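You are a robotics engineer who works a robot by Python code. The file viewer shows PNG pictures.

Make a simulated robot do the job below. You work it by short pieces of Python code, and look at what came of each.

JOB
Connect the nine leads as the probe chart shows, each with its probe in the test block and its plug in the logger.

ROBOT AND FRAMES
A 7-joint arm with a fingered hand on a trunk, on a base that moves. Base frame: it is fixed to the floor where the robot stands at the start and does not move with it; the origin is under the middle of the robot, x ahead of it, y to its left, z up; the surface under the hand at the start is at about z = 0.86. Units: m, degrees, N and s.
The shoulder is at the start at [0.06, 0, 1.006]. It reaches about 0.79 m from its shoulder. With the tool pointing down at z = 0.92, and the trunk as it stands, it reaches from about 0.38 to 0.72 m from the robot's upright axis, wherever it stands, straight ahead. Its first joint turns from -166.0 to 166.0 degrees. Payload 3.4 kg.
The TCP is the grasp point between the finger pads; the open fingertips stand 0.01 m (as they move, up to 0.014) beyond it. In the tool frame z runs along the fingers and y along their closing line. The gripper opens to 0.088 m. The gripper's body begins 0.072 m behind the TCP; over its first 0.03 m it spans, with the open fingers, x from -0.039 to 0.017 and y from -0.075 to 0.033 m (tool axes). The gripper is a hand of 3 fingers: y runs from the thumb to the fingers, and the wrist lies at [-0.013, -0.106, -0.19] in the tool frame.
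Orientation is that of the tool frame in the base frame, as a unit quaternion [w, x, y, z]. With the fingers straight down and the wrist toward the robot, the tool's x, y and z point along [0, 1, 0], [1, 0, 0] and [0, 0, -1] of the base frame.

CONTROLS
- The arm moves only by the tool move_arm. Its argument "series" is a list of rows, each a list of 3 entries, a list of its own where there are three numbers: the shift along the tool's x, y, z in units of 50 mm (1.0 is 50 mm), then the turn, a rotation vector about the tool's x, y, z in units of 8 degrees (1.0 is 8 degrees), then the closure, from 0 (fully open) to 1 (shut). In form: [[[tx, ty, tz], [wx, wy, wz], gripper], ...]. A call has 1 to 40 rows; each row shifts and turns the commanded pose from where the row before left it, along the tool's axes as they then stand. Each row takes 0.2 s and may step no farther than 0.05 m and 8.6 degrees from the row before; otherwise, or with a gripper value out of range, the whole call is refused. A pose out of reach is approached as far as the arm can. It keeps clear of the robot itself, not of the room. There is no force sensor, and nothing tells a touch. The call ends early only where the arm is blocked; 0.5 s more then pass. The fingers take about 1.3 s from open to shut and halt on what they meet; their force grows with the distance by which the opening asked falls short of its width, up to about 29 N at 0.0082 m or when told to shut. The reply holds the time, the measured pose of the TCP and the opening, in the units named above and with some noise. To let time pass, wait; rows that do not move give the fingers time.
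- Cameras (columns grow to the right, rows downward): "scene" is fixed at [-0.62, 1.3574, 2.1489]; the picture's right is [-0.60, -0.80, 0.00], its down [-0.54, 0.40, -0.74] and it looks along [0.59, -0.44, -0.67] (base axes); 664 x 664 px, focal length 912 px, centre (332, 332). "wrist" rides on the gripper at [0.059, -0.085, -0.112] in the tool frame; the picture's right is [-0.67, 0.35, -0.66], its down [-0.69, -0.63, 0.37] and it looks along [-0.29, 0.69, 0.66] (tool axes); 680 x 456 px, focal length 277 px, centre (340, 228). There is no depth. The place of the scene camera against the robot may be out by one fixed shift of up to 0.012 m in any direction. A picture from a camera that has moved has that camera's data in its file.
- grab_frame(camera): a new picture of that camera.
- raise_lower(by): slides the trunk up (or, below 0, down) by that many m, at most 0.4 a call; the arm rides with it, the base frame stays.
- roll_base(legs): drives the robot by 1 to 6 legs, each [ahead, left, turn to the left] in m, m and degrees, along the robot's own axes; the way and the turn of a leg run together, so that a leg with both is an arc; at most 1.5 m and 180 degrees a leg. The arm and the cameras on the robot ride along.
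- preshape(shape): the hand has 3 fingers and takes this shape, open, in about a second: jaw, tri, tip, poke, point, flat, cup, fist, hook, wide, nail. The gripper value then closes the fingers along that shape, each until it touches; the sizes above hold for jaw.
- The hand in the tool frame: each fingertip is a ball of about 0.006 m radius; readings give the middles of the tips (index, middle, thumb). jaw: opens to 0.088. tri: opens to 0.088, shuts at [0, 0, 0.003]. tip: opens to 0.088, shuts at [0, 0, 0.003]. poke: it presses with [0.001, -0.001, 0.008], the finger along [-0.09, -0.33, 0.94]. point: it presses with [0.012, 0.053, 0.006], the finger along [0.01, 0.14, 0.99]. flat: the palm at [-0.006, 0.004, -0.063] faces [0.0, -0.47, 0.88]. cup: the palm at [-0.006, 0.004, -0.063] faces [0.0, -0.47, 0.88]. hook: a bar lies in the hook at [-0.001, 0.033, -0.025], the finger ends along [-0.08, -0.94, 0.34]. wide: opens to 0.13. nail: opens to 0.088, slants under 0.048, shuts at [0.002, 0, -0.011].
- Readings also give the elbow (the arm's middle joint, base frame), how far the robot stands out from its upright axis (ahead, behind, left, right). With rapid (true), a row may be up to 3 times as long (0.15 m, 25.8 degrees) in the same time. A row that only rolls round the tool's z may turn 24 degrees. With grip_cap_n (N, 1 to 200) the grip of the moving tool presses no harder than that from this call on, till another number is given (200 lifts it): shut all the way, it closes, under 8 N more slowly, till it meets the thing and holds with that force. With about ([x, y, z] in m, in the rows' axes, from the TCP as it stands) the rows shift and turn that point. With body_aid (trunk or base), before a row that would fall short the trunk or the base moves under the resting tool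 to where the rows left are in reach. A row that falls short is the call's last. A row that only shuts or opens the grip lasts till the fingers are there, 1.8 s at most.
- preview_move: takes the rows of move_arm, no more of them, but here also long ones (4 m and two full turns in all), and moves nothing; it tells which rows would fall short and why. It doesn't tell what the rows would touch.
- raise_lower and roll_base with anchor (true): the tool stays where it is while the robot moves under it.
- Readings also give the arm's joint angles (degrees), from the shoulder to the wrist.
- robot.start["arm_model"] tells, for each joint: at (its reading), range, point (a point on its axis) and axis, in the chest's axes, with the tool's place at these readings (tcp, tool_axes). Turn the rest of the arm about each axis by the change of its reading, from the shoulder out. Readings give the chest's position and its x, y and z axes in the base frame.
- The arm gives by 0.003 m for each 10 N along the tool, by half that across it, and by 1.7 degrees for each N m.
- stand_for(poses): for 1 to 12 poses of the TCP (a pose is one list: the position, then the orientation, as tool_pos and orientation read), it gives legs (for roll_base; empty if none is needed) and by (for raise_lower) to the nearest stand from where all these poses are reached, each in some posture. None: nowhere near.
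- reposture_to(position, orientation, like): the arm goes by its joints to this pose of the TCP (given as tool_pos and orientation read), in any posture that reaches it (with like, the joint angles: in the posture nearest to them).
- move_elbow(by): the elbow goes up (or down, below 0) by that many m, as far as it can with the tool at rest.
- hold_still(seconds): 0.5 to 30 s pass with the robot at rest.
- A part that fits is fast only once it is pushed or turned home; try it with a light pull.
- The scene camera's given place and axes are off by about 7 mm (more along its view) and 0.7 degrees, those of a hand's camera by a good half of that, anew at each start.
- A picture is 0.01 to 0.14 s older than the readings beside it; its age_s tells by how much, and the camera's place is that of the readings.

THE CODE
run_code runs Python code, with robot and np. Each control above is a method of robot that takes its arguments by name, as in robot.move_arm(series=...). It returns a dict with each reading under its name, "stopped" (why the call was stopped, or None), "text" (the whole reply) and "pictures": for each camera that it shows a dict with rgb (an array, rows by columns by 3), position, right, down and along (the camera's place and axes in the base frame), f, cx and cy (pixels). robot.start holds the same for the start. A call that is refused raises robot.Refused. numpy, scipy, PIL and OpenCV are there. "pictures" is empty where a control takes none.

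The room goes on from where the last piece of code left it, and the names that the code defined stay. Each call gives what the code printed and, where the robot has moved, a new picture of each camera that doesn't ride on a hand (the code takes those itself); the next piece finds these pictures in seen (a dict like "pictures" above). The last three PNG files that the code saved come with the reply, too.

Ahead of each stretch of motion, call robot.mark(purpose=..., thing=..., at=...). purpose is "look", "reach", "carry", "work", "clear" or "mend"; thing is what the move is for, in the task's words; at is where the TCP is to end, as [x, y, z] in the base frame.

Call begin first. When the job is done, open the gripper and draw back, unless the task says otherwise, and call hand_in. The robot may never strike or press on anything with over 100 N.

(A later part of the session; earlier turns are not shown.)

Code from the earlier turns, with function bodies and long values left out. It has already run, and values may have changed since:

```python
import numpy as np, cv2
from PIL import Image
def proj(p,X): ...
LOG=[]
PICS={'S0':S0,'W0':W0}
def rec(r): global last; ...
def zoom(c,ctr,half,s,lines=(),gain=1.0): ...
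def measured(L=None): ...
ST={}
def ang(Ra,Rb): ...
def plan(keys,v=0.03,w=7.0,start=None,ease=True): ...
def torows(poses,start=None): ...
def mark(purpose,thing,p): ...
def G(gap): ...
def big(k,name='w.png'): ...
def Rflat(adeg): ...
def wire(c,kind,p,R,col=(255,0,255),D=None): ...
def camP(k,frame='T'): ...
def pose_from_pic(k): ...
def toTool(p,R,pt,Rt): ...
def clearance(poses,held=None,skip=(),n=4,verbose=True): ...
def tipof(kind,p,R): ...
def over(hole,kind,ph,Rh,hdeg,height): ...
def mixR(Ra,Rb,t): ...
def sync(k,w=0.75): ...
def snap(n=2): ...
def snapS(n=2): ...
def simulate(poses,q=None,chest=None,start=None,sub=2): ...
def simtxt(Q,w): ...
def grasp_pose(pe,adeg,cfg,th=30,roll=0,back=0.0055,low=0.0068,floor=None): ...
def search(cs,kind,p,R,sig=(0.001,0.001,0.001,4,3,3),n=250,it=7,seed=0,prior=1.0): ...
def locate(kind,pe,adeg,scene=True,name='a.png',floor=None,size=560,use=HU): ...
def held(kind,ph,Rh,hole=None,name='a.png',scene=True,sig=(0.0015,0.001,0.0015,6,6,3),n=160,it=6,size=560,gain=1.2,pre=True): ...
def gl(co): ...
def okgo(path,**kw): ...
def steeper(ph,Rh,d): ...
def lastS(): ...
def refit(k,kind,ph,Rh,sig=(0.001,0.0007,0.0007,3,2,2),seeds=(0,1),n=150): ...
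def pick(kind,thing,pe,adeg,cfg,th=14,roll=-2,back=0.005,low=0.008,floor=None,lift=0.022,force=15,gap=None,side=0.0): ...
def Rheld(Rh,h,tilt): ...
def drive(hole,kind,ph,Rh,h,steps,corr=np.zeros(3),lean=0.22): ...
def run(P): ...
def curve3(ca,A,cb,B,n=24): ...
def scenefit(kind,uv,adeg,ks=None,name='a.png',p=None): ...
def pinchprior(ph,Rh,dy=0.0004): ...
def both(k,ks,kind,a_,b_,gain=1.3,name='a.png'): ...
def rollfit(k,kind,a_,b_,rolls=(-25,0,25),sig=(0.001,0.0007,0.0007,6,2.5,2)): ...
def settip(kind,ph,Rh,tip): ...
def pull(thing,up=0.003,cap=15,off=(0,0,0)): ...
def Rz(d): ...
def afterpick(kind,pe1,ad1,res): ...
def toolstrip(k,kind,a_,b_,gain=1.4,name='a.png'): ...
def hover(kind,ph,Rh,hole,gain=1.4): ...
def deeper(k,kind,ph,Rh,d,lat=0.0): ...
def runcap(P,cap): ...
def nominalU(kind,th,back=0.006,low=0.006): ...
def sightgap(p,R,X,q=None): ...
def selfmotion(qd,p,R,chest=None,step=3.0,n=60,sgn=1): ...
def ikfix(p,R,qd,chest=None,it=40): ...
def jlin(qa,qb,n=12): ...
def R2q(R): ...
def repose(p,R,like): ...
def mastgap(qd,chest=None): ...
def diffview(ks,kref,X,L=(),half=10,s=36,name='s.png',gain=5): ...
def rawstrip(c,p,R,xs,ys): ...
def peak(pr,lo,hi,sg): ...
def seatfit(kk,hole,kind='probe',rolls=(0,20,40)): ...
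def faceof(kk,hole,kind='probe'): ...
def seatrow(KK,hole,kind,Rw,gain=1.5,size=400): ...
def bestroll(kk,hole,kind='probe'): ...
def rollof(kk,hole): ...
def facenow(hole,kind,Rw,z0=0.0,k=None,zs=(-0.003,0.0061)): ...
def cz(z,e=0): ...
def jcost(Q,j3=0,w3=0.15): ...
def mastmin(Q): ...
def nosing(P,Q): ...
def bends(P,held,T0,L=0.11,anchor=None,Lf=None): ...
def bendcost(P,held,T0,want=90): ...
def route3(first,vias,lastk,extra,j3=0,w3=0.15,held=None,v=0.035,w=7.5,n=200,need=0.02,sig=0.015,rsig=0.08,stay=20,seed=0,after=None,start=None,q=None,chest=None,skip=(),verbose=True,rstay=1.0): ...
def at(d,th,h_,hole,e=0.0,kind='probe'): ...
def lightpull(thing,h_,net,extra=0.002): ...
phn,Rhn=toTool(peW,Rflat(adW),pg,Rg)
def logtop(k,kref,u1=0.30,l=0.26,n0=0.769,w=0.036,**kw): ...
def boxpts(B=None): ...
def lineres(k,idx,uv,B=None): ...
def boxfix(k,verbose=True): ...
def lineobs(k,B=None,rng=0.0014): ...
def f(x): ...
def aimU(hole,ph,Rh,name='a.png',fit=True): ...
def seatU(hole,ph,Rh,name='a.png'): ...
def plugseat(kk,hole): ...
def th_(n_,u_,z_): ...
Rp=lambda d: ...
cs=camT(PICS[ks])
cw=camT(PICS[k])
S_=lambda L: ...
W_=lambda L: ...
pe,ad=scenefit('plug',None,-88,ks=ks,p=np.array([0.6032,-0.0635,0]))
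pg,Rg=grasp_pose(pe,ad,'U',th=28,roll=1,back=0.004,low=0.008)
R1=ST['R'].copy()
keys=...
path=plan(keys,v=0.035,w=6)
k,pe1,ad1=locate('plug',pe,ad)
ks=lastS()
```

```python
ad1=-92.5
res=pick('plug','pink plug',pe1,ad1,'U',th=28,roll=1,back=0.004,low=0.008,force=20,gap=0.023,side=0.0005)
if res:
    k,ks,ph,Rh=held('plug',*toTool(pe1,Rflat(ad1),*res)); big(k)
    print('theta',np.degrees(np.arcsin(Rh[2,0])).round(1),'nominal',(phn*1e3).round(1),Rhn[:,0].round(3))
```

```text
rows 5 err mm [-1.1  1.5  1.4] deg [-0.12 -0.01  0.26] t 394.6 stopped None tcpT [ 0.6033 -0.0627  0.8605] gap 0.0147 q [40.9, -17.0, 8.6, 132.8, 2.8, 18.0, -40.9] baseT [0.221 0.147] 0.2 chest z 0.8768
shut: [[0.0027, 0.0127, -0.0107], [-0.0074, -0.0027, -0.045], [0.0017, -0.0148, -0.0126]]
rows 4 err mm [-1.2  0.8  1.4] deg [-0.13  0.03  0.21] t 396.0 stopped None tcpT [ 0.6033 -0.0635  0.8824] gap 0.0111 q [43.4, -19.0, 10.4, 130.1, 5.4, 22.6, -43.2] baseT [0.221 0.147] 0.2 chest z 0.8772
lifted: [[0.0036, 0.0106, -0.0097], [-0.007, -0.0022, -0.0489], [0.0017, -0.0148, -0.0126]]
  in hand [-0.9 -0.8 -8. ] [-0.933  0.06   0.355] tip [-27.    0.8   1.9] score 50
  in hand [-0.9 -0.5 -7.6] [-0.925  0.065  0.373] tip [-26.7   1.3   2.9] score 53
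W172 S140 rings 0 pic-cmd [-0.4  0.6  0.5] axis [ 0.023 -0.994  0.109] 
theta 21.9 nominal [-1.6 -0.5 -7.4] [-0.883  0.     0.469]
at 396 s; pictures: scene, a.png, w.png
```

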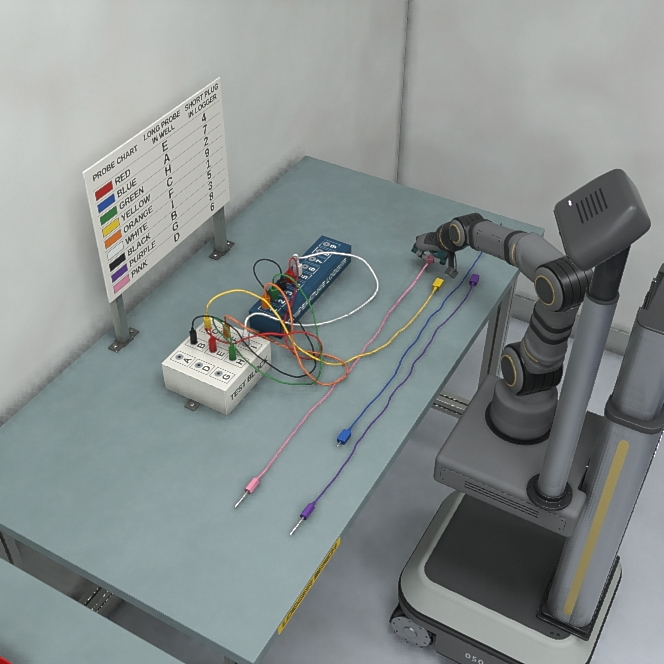

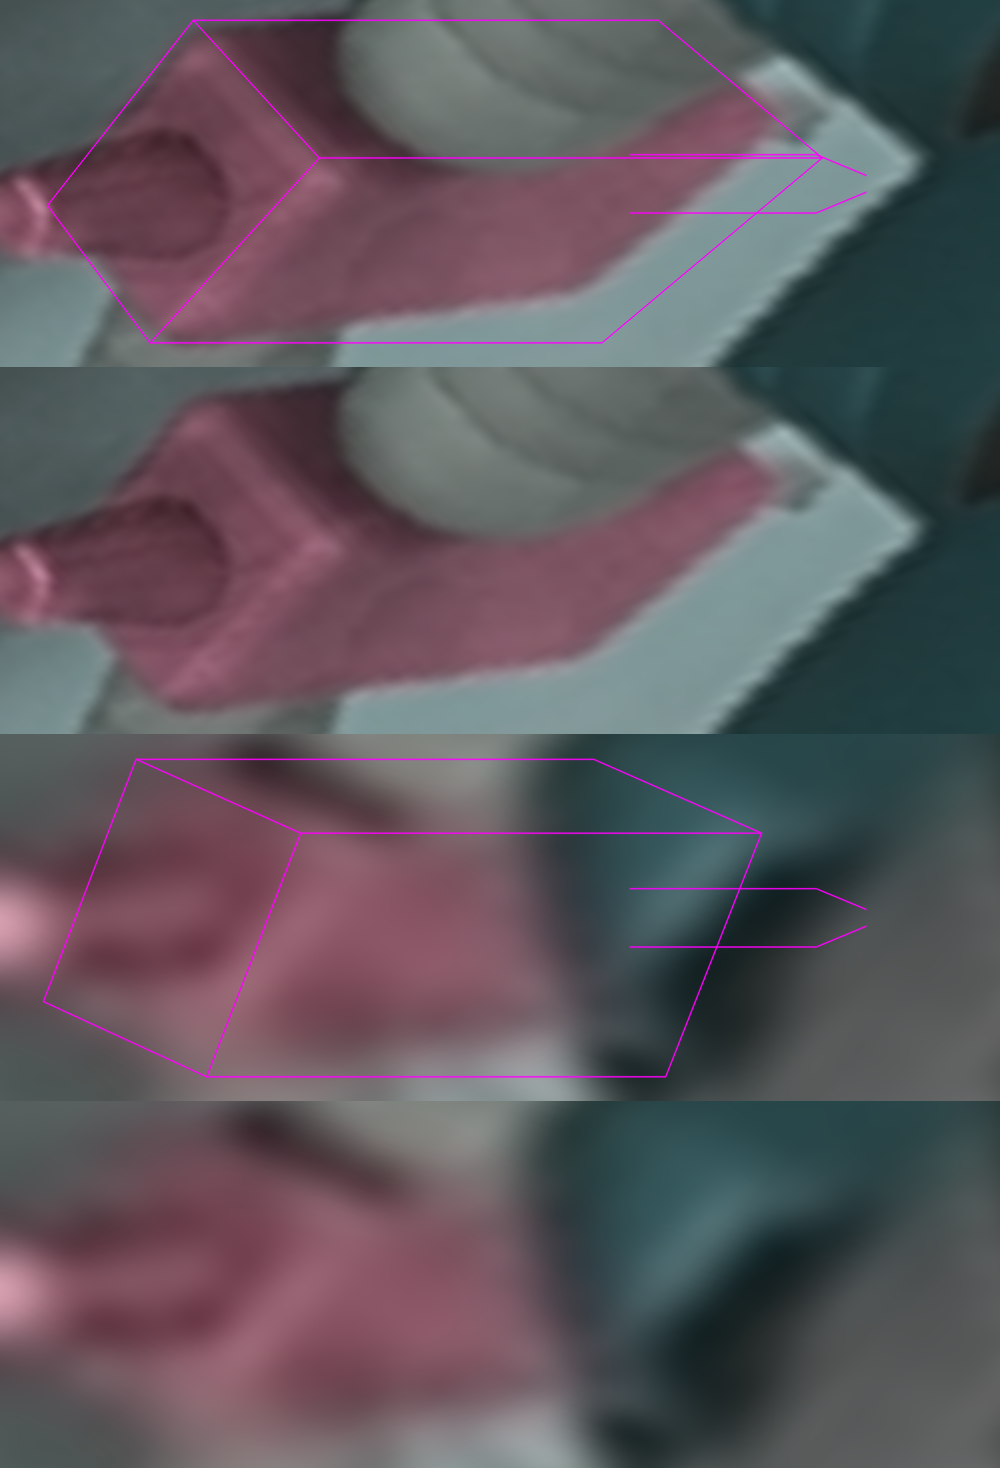

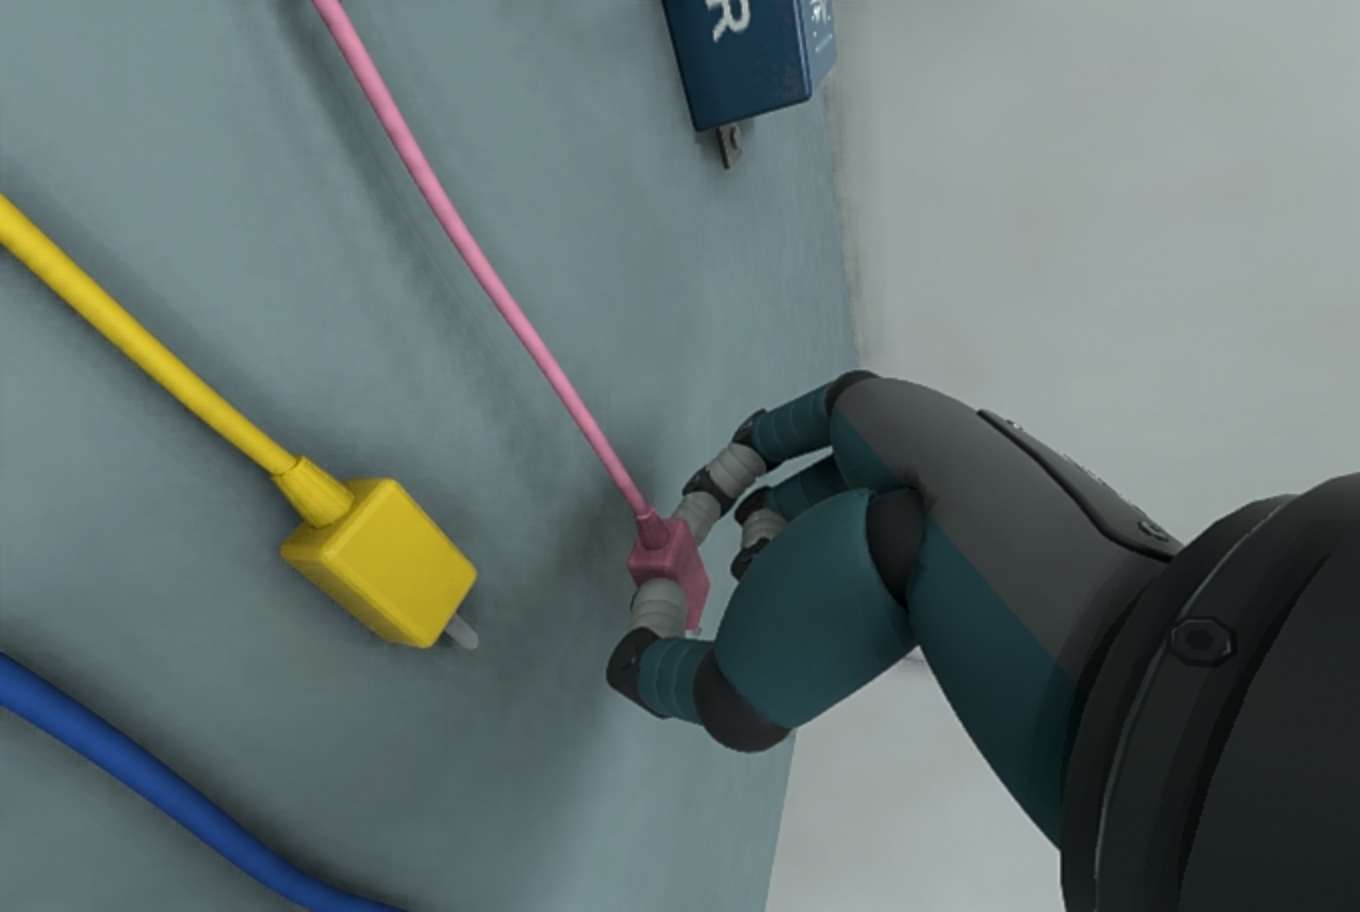

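```python
cw=camP(k,'tool')
outs=[]
for d in (-8,0,8):
    a,b=steeper(phn,Rhn,d)
    for s_ in (0,1):
        a2,b2,sc=search([cw],'plug',a,b,sig=(0.0012,0.001,0.0012,5,5,4),n=200,it=7,seed=s_); outs.append((sc,a2,b2))
        print(d,(a2*1e3).round(1),b2[:,0].round(3),b2[:,1].round(3),'tip',(tipof('plug',a2,b2)*1e3).round(1),round(sc))
sc,ph,Rh=max(outs,key=lambda t:t[0])
Image.fromarray(np.hstack([zoom(cw,proj(cw,ph),45,7,w_,1.5) for w_ in (wire(cw,'plug',ph,Rh),())])).save('a.png')
print([ (L['gap'],L['tips']) for L in LOG[-22:-8]])
```

```text
-8 [-0.6 -2.4 -7.7] [-0.88  -0.011  0.476] [0.05  0.992 0.115] tip [-25.2  -2.7   5.6] 58
-8 [-0.7 -0.7 -6. ] [-0.869  0.026  0.494] [0.053 0.998 0.041] tip [-25.    0.1   7.8] 63
0 [-0.5 -0.5 -5.8] [-0.867  0.04   0.496] [0.066 0.997 0.034] tip [-24.8   0.7   8. ] 69
0 [-0.2 -1.1 -6.6] [-0.868  0.028  0.496] [0.057 0.997 0.043] tip [-24.5  -0.4   7.3] 69
8 [-0.3 -1.1 -6.5] [-0.867  0.022  0.498] [0.05  0.998 0.044] tip [-24.5  -0.5   7.5] 68
8 [-0.4 -0.8 -6.3] [-0.867  0.038  0.498] [0.066 0.997 0.039] tip [-24.6   0.3   7.6] 70
[(0.0232, [[0.001, 0.0184, -0.0103], [-0.0074, -0.0033, -0.04], [0.0009, -0.0174, -0.0125]]), (0.0232, [[0.001, 0.0184, -0.0103], [-0.0074, -0.0033, -0.04], [0.0009, -0.0174, -0.0125]]), (0.0232, [[0.001, 0.0184, -0.0103], [-0.0074, -0.0033, -0.04], [0.0009, -0.0174, -0.0125]]), (0.0234, [[0.001, 0.0184, -0.0103], [-0.0074, -0.0033, -0.04], [0.0028, -0.0175, -0.0126]]), (0.0131, [[0.0022, 0.0122, -0.0104], [-0.0076, -0.0038, -0.0449], [0.0026, -0.015, -0.0118]]), (0.0123, [[0.0021, 0.0108, -0.0105], [-0.0064, -0.0029, -0.0489], [0.0014, -0.0137, -0.0115]]), (0.0114, [[0.0022, 0.0107, -0.0104], [-0.0067, -0.0023, -0.049], [0.0014, -0.0137, -0.0115]]), (0.0114, [[0.0022, 0.0107, -0.0104], [-0.0067, -0.0023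, -0.049], [0.0014, -0.0137, -0.0115]]), (0.0115, [[0.0031, 0.0099, -0.0098], [-0.0067, -0.0023, -0.049], [0.0032, -0.0135, -0.0116]]), (0.0116, [[0.0033, 0.0099, -0.0104], [-0.0067, -0.0023, -0.049], [0.0043, -0.0143, -0.0119]]), (0.01, [[0.0034, 0.0102, -0.01], [-0.0067, -0.0023, -0.049], [0.0028, -0.0139, -0.0104]]), (0.0249, [[0.0015, 0.0187, -0.0113], [-0.0071, -0.0027, -0.0398], [0.002, -0.0186, -0.0117]]), (0.0249, [[0.0015, 0.0187, -0.0113], [-0.0071, -0.0027, -0.0398], [0.002, -0.0186, -0.0117]]), (0.0329, [[0.0029, 0.0092, -0.0149], [-0.0071, -0.0027, -0.0398], [-0.0005, -0.033, -0.0079]])]
at 396 s; pictures: a.png
```

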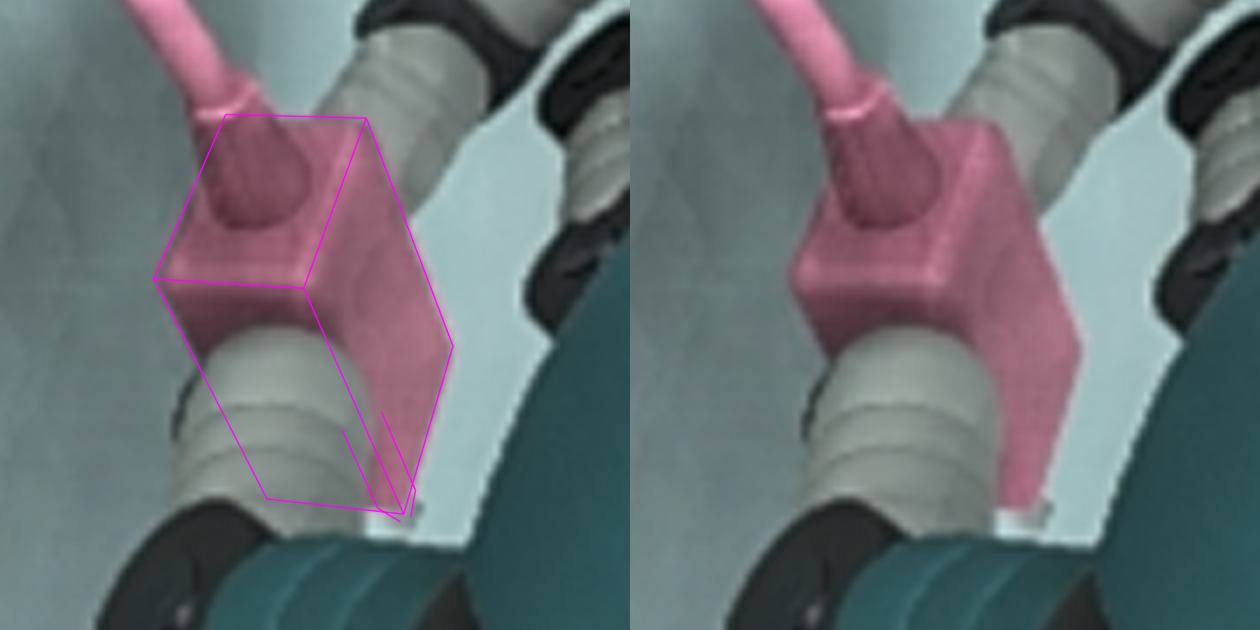

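```python
ph,Rh=pinchprior(ph,Rh); print((ph*1e3).round(1),Rh[:,0].round(3)); HELD=('plug',ph,Rh); h=90; hole='6'
p4,R4=over(hole,'plug',ph,Rh,h,0.016); p4=p4+[0,-0.032,0]
print('now vs tilt 90',ang(ST['R'],Rheld(Rh,92,90)))
keys=[((0.628,-0.050,0.912),Rheld(Rh,h,76),1.0),((0.725,-0.005,0.962),Rheld(Rh,h,42),1.0),(p4+[-0.012,-0.040,0.018],Rheld(Rh,h,10),1.0),(p4,R4,1.0)]
path=plan(keys,v=0.024,w=6)
clearance(path,HELD,n=5); Q,w_=simulate(path); print(len(path),simtxt(Q,w_)); print(Q[::3].round(0))
print(robot.preview_move(series=torows(path))['text'][:300])
```

```text
[-0.4 -2.  -6.4] [-0.869  0.009  0.494]
now vs tilt 90 4.294565215347629
clear: logger 16mm pin@16, table 21mm body@0, in 5 48mm body@16, red loop 53mm body@16, tail 5 53mm body@16
17 end [ 35.  35.  15.  70.  61.  66. -23.] j1 35..42 j4 62..127 j5 8..61 j6 26..71 j7 -47..-21 step 7 miss 0
[[ 42. -18.   9. 127.   8.  26. -44.]
 [ 38.  -8.   4. 109.  20.  45. -46.]
 [ 38.   5.   4.  90.  29.  60. -40.]
 [ 37.  19.   6.  75.  39.  68. -32.]
 [ 36.  30.   9.  64.  48.  71. -23.]
 [ 35.  35.  15.  68.  60.  67. -22.]]
every row is in reach
fingertips at the last pose, as now bent (base frame): [[0.72, 0.436, 0.961], [0.724, 0.394, 0.971], [0.698, 0.423, 0.96]]
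at 396 s; pictures: scene
```

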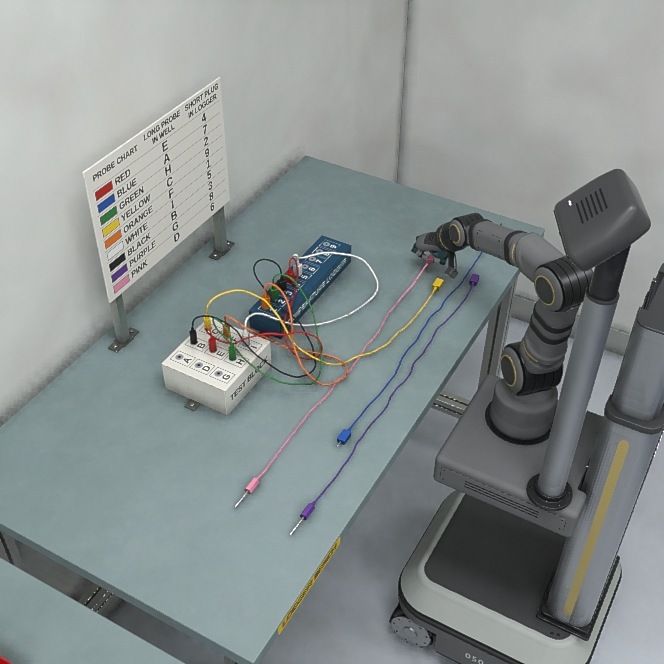

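```python
mark('carry','pink plug',over(hole,'plug',ph,Rh,h,-0.014)[0]); okgo(path)
k=snap(5); boxfix(k); a_,b_=refit(k,'plug',ph,Rh); big(k); ks=snapS(4)
pt,Rt=pose_from_pic(k); print('pic-cmd',((pt-ST['p'])*1e3).round(1),last['fingertips'])
cw=camP(k,'tool'); Image.fromarray(np.hstack([zoom(cw,proj(cw,a_),45,7,w_,1.5) for w_ in (wire(cw,'plug',a_,b_),())])).save('a.png')
Image.fromarray(PICS[ks]['rgb']).crop((150,170,560,480)).resize((1435,1085),Image.BICUBIC).save('s.png')
```

```text
rows 17 err mm [-1.2 -0.3  0.7] deg [ 0.08  0.18 -0.23] t 399.8 stopped None tcpT [0.8244 0.1094 0.9517] gap 0.0103 q [34.9, 34.0, 13.8, 70.3, 61.8, 66.7, -23.3] baseT [0.221 0.147] 0.2 chest z 0.8785
W173 lines 356 dT [ 0.67 -0.39  0.16] +- [0.02 0.03 0.04] rms px 0.15
  in hand [ 0.3 -1.7 -7.3] [-0.88   0.016  0.476] tip [-24.3  -1.3   6. ] 86
  in hand [ 0.4 -1.7 -7.5] [-0.88   0.019  0.475] tip [-24.2  -1.2   5.8] 84
pic-cmd [-0.4 -0.1  0.4] [[0.004, 0.0096, -0.0101], [-0.007, -0.0022, -0.0489], [0.003, -0.0133, -0.0125]]
at 400 s; pictures: scene, w.png, a.png, s.png
```

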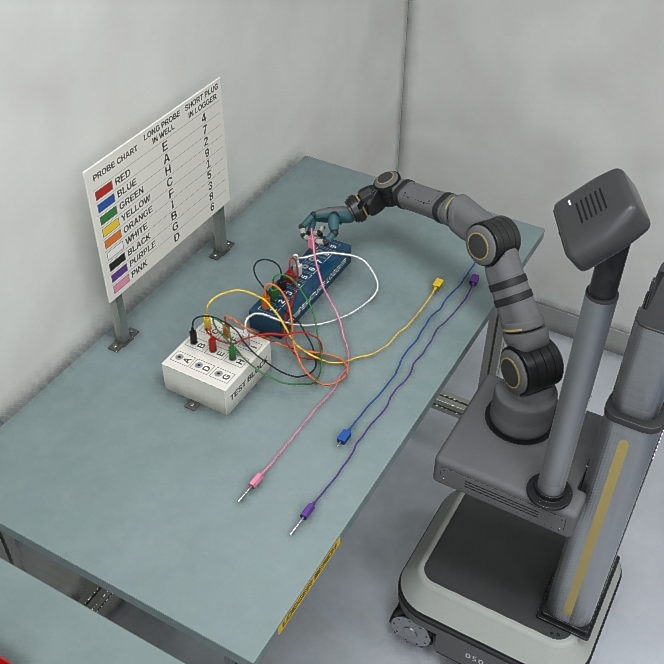

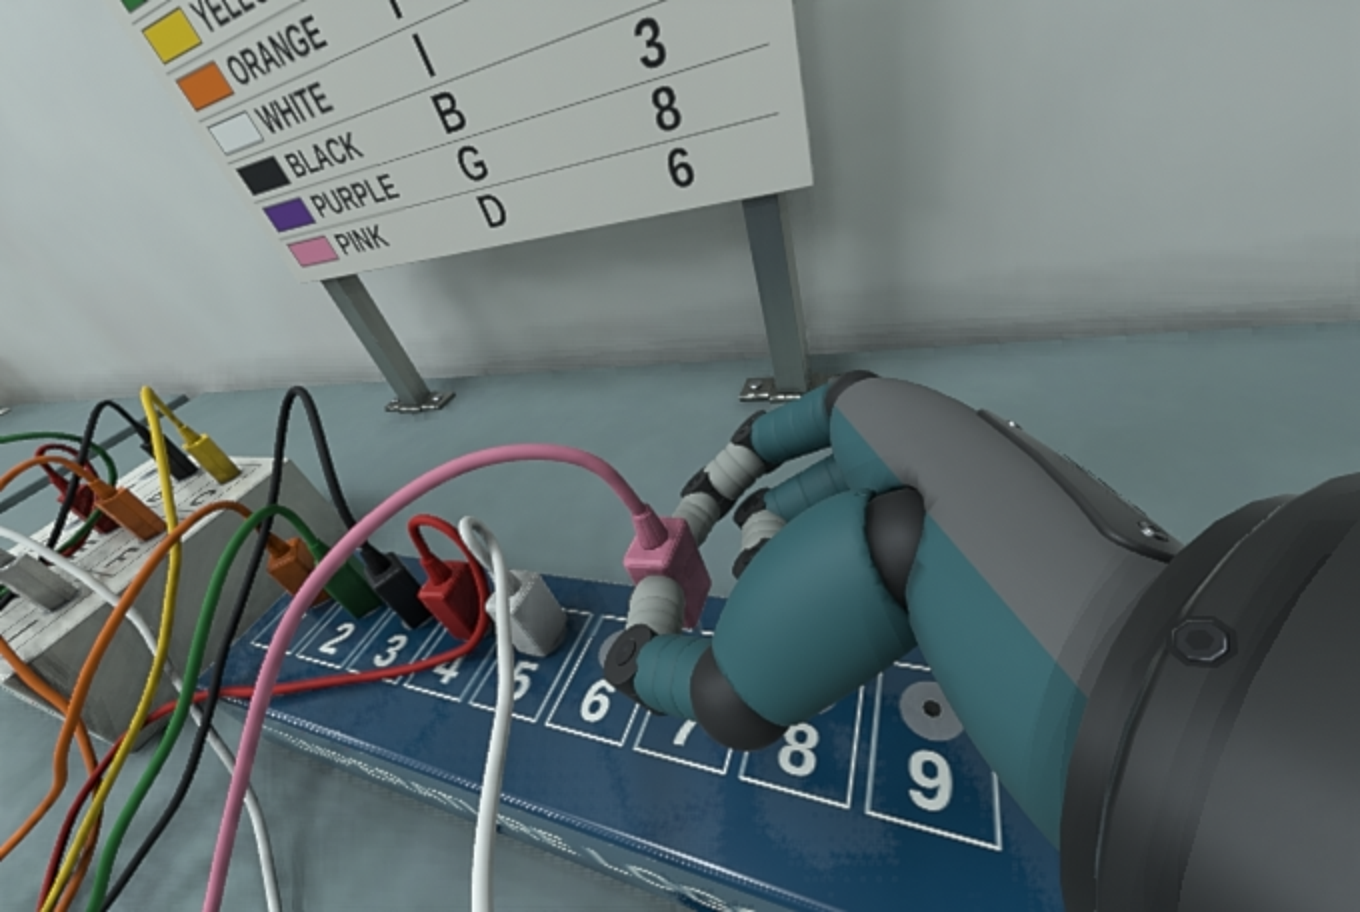

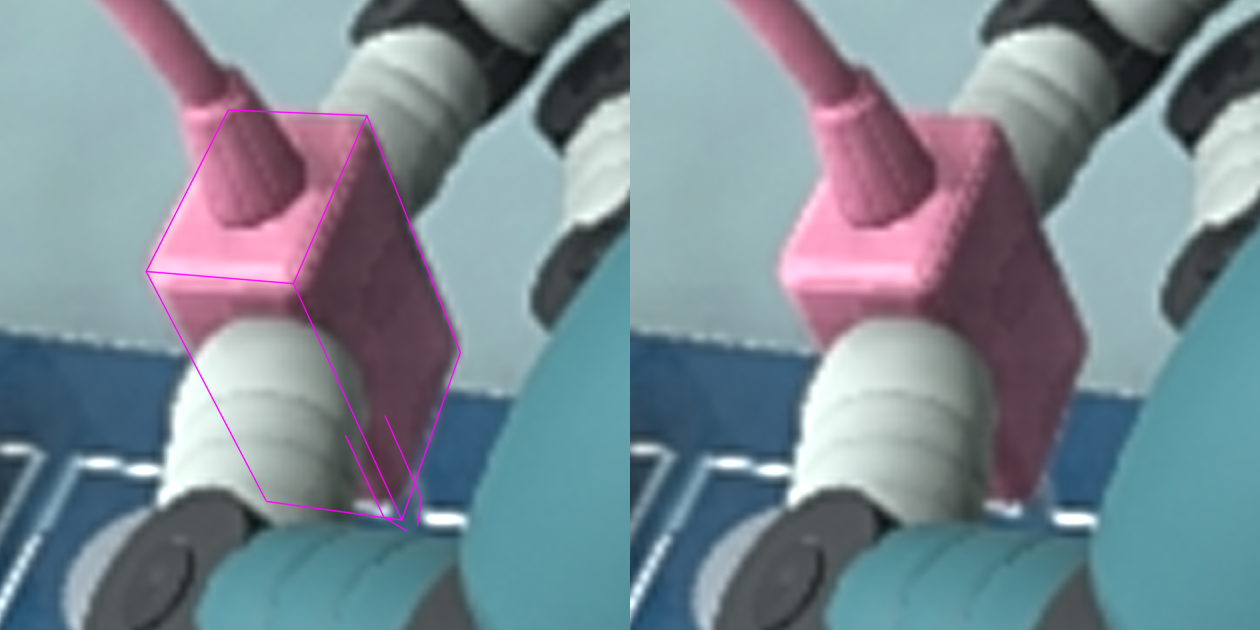

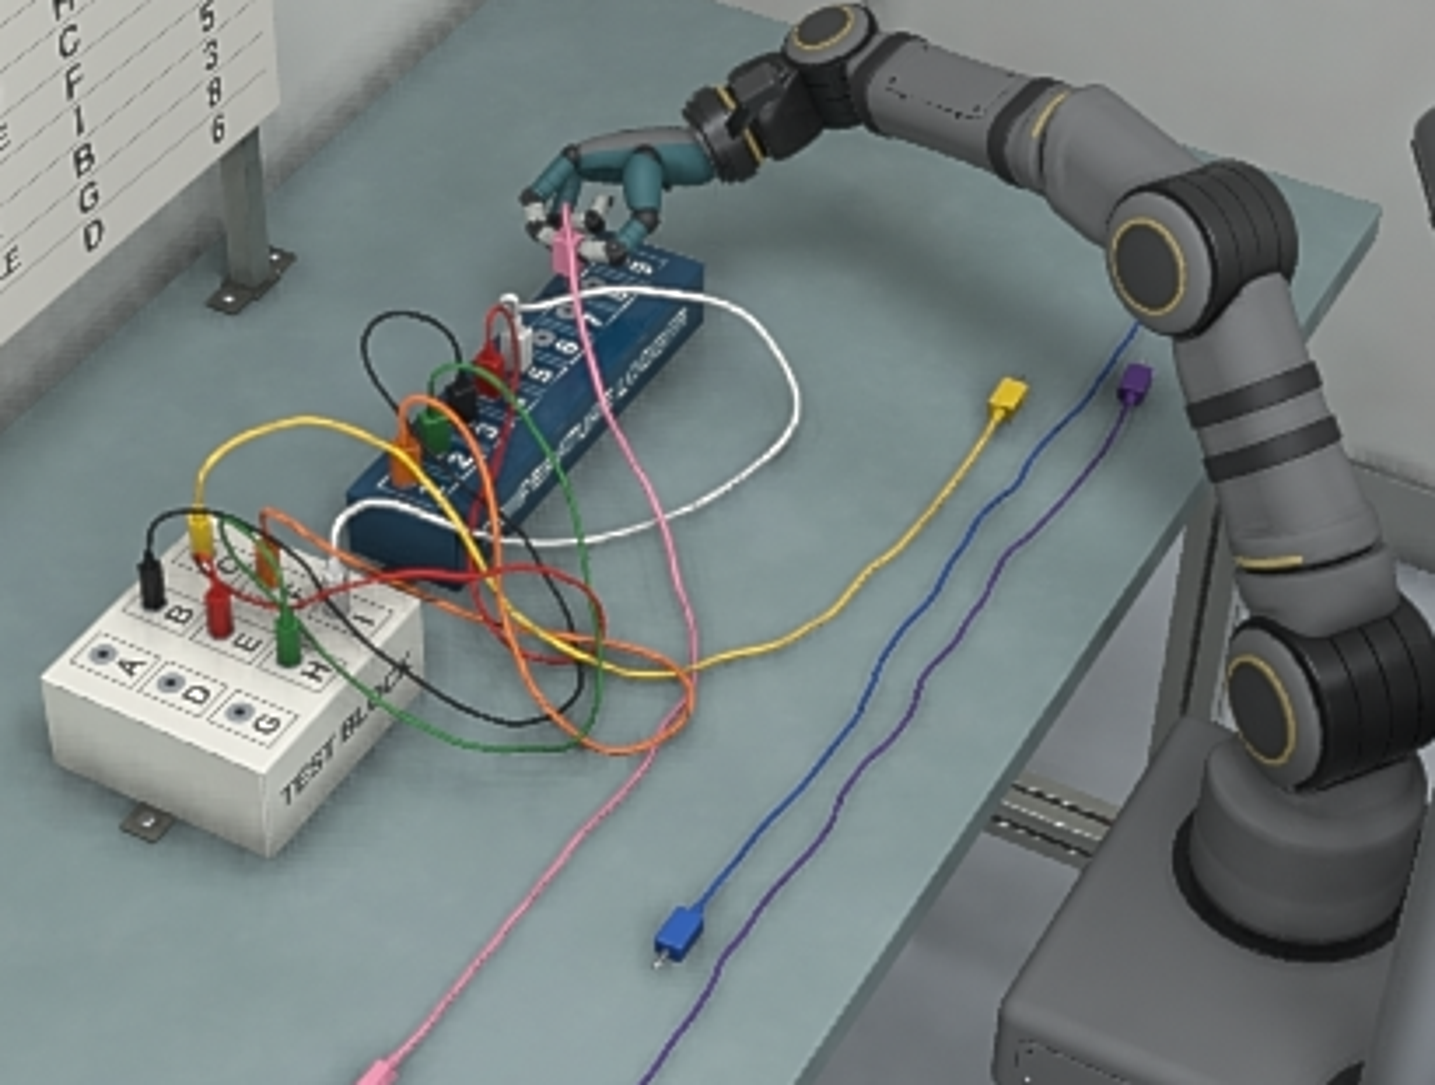

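```python
ph,Rh=a_,b_; HELD=('plug',ph,Rh); sync(k,0.9)
p5,R5=over(hole,'plug',ph,Rh,h,0.0025)
path=plan([(p5+[0,-0.012,0.004],R5,1.0),(p5,R5,1.0)],v=0.009)
clearance(path,HELD,n=5); okgo(path,fuse=0)
k,a_,b_=aimU(hole,ph,Rh); big(k)
```

```text
clear: logger 2mm pin@5, in 5 15mm body@5, red loop 21mm body@5, tail 5 21mm body@5, in 4 47mm body@5
rows 6 err mm [-0.4  1.   0.4] deg [ 0.1  -0.03 -0.03] t 401.5 stopped None tcpT [0.824  0.143  0.9372] gap 0.0104 q [33.3, 31.9, 15.7, 77.1, 64.5, 61.9, -25.9] baseT [0.221 0.147] 0.2 chest z 0.8785
W174 lines 289 dT [-0.37 -0.71  1.49] +- [0.02 0.03 0.05] rms px 0.2
  in hand [ 0.6 -1.8 -7.5] [-0.874  0.024  0.485] tip [-23.8  -1.1   6.1] 96
  in hand [ 0.6 -1.8 -7.5] [-0.874  0.023  0.486] tip [-23.8  -1.2   6. ] 96
  in hand [ 0.6 -1.9 -7.6] [-0.875  0.024  0.484] tip [-23.8  -1.2   6. ] 96
W174 pic-cmd [-0.2  0.9  1.3] meas-cmd [-0.4  1.   0.4] tip - hole [-0.1  1.3  4. ] axis [ 0.007  0.014 -1.   ] theta 29.0
at 402 s; pictures: scene, a.png, w.png
```

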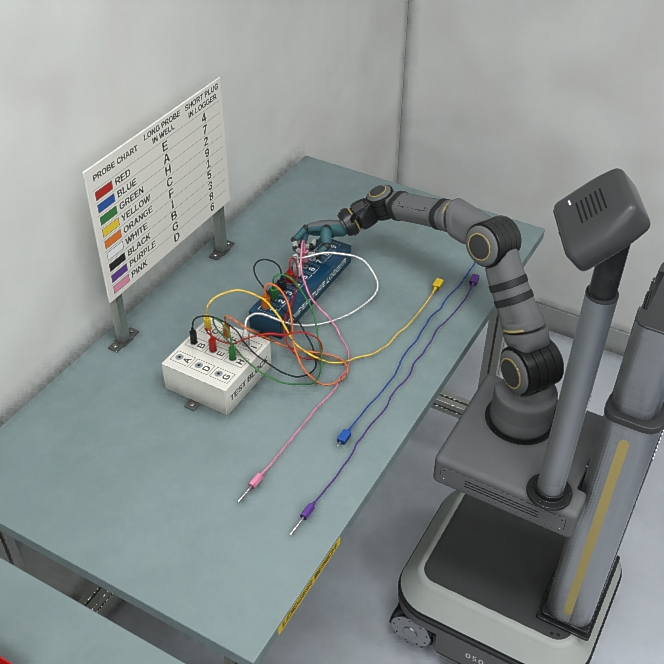

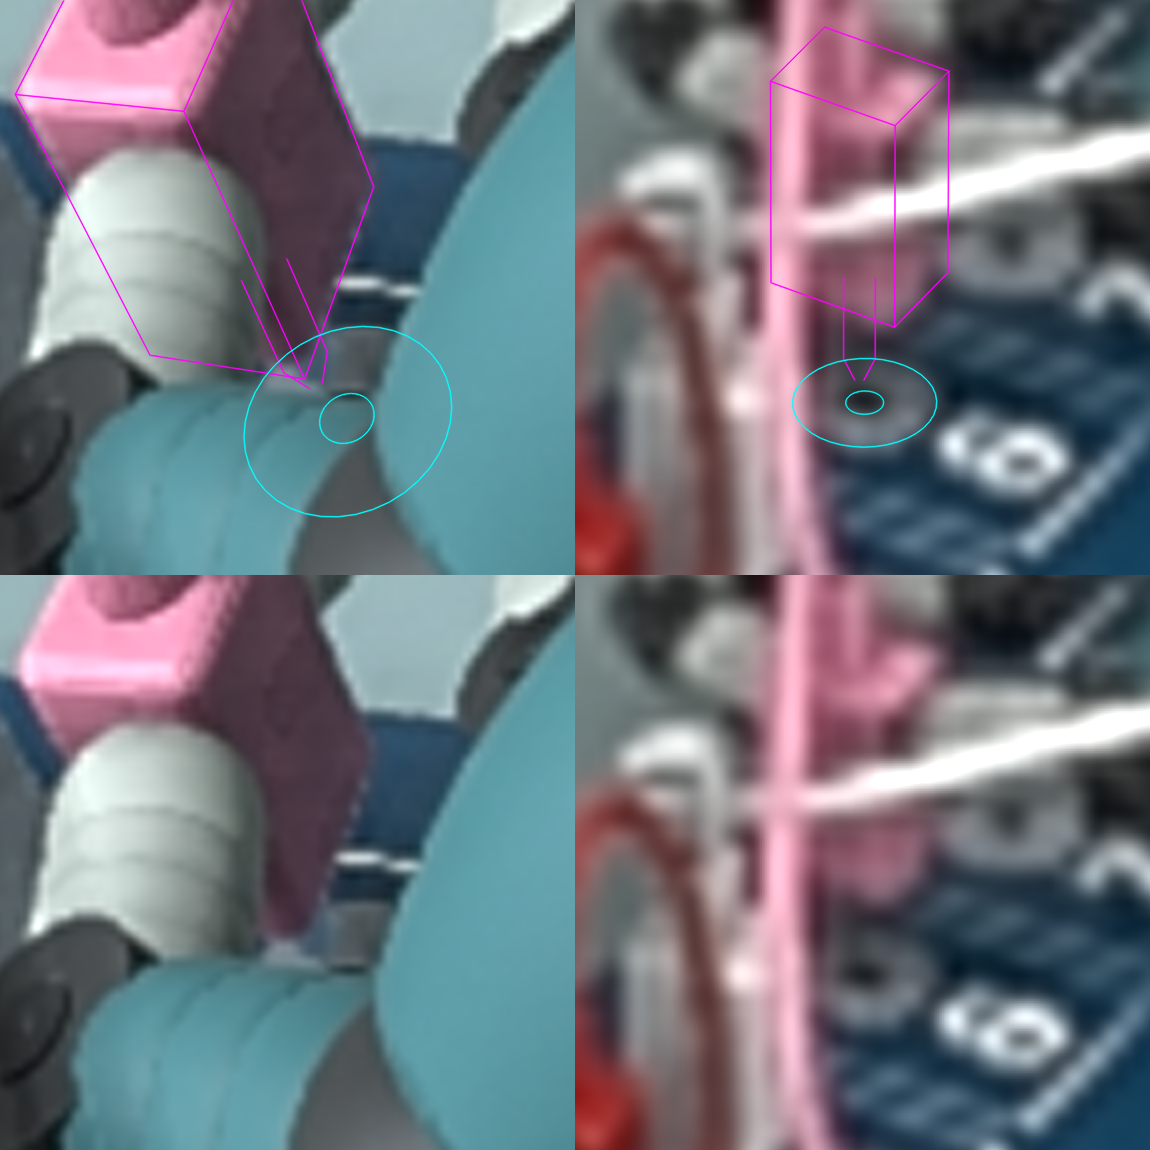

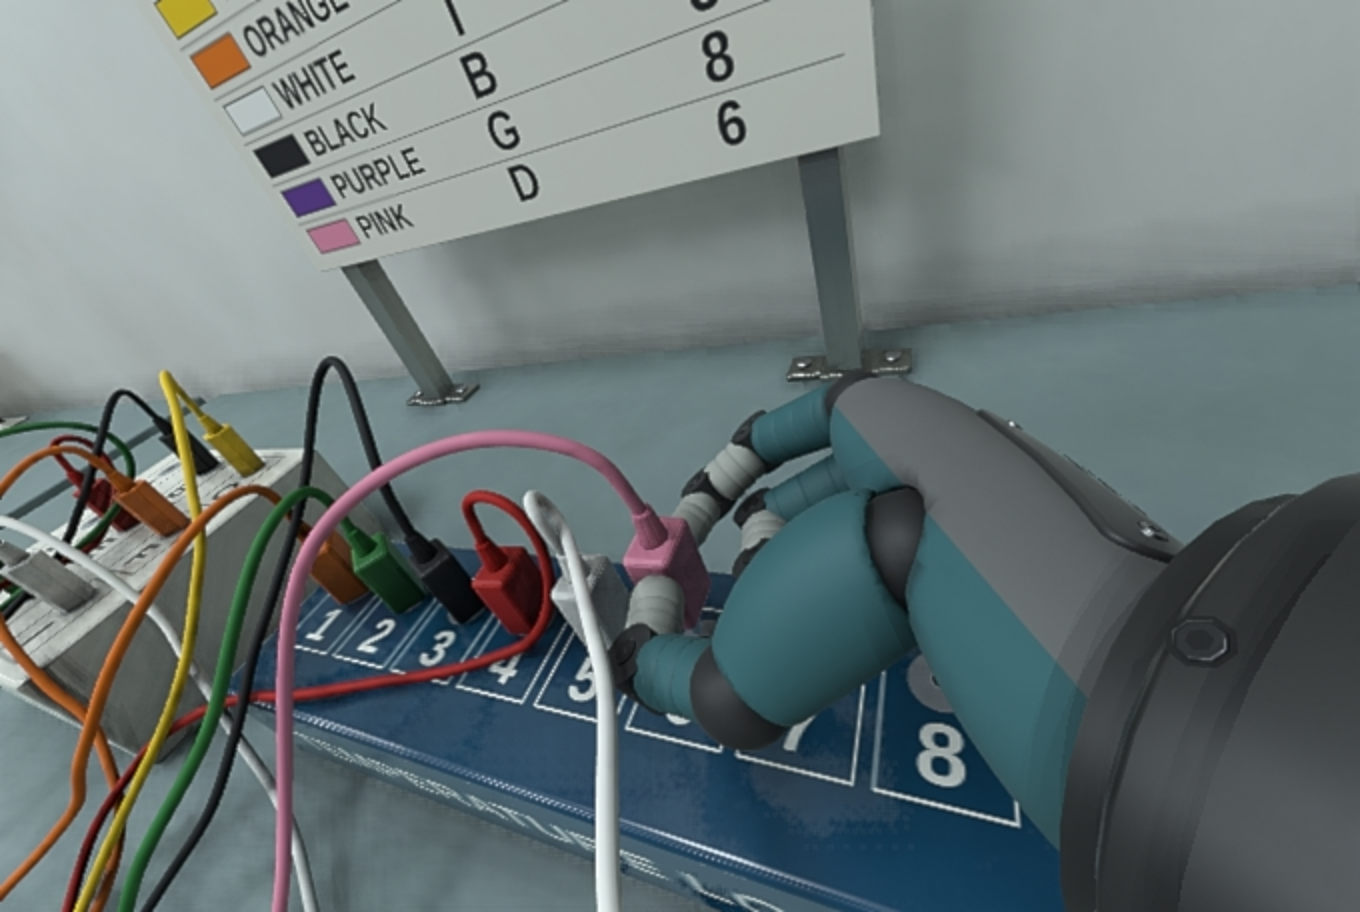

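```python
ph,Rh=a_,b_; HELD=('plug',ph,Rh); base=measured()[0]-ST['p']; pt,Rt=pose_from_pic(k); off=pt-ST['p']; print('base',(base*1e3).round(1),'off',(off*1e3).round(1))
P=[(over(hole,'plug',ph,Rh,h,z_)[0]-off,over(hole,'plug',ph,Rh,h,z_)[1],1.0) for z_ in (0.003,0.002,0.0,-0.003,-0.0057)]
mark('work','pink plug',P[-1][0]); run(P)
k,a_,b_=aimU(hole,ph,Rh)
```

```text
base [-0.4  1.   0.4] off [-0.2  0.9  1.3]
lag [-0.4  0.4  2.2] [ 0.03 -0.28  0.25] t 403.1 stopped None tcpT [0.8245 0.1413 0.9299] gap 0.0106 q [33.3, 32.5, 15.5, 77.4, 64.2, 61.3, -26.9] baseT [0.221 0.147] 0.2 chest z 0.8785
[[0.004, 0.0096, -0.0101], [-0.007, -0.0022, -0.0489], [0.0046, -0.0145, -0.012]]
W175 lines 261 dT [ 0.14 -1.12  1.23] +- [0.02 0.03 0.05] rms px 0.14
  in hand [ 1.8 -2.  -7.8] [-0.862  0.047  0.504] tip [-22.3  -0.6   6.3] 74
  in hand [ 1.6 -2.  -7.5] [-0.865 -0.016  0.501] tip [-22.6  -2.4   6.5] 79
  in hand [ 1.5 -2.2 -7.6] [-0.873 -0.034  0.486] tip [-22.9  -3.2   6. ] 90
W175 pic-cmd [-0.   0.   2.1] meas-cmd [-0.4  0.4  2.2] tip - hole [-1.7 -0.4 -4.1] axis [-0.053  0.003 -0.999] theta 29.1
at 403 s; pictures: scene, a.png
```

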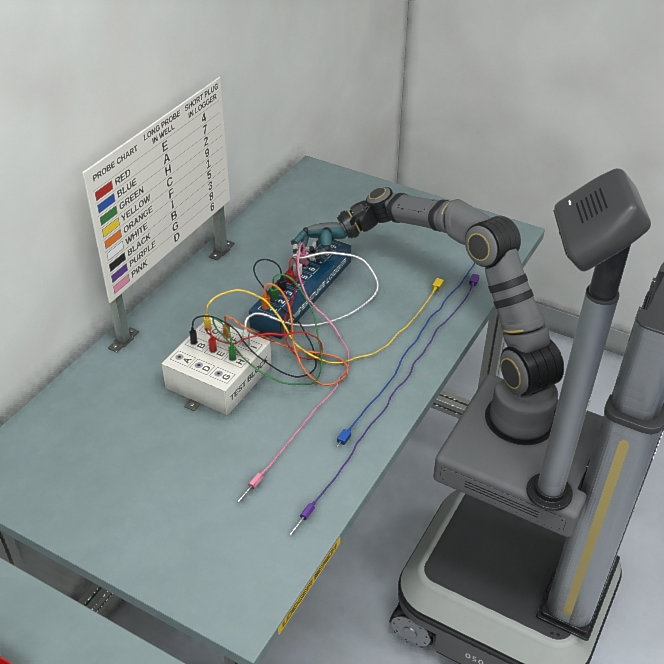

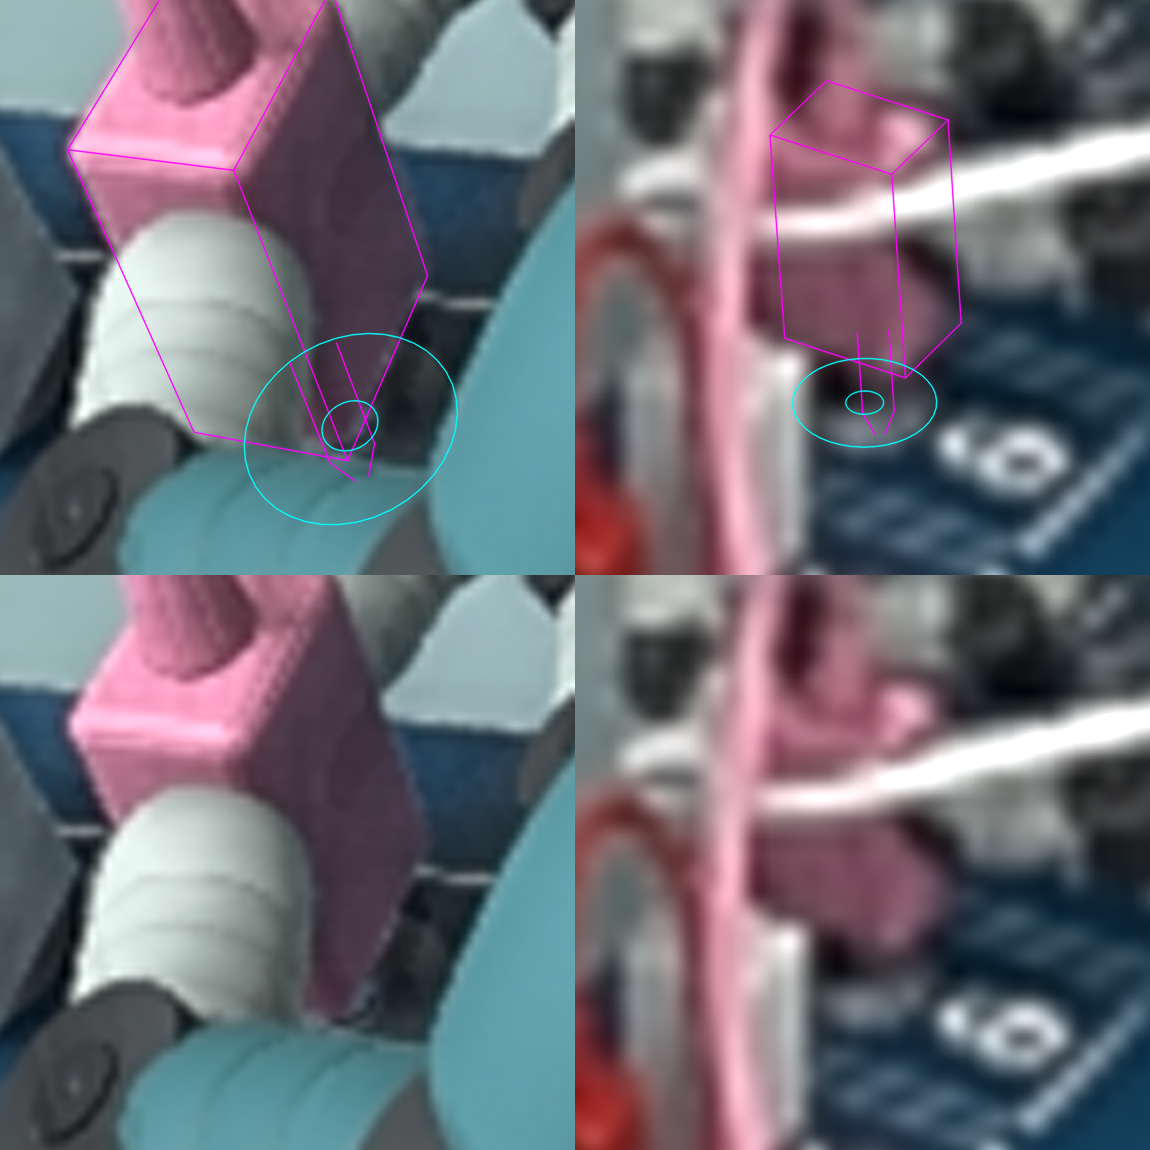

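```python
P=drive(hole,'plug',ph,Rh,h,[(0.0065,0.002,0.5),(0.008,0.0045,1.5),(0.0105,0.006,2.5),(0.013,0.0065,3.5),(0.0142,0.0075,4),(0.0142,0.0095,4)],-0.5*(base+off))
clearance(P,None,n=3); mark('work','pink plug',P[-1][0]); run(P)
k,face=seatU(hole,*steeper(ph,Rh,4)); big(k)
```

```text
clear: logger -2mm mpip@5, in 5 17mm itip@5, red loop 23mm itip@5
lag [-1.4 -1.2  7.4] [ 0.04 -0.26 -0.29] t 404.7 stopped None tcpT [0.8238 0.1415 0.9156] gap 0.0117 q [32.2, 31.8, 14.7, 79.0, 62.2, 58.7, -28.5] baseT [0.221 0.147] 0.2 chest z 0.8776
[[0.0064, 0.0097, -0.0111], [-0.007, -0.0022, -0.0489], [0.0046, -0.0145, -0.012]]
W176 lines 146 dT [ 0.4   3.2  -1.34] +- [0.04 0.07 0.08] rms px 0.2
W176 net lag [-0.6  0.4  6.3] face - hole [ 0.3 -0.  -0.3] axis [ 0.003 -0.003 -1.   ] in hand [  2.1  -1.  -12.3] score 28
at 405 s; pictures: scene, a.png, w.png
```

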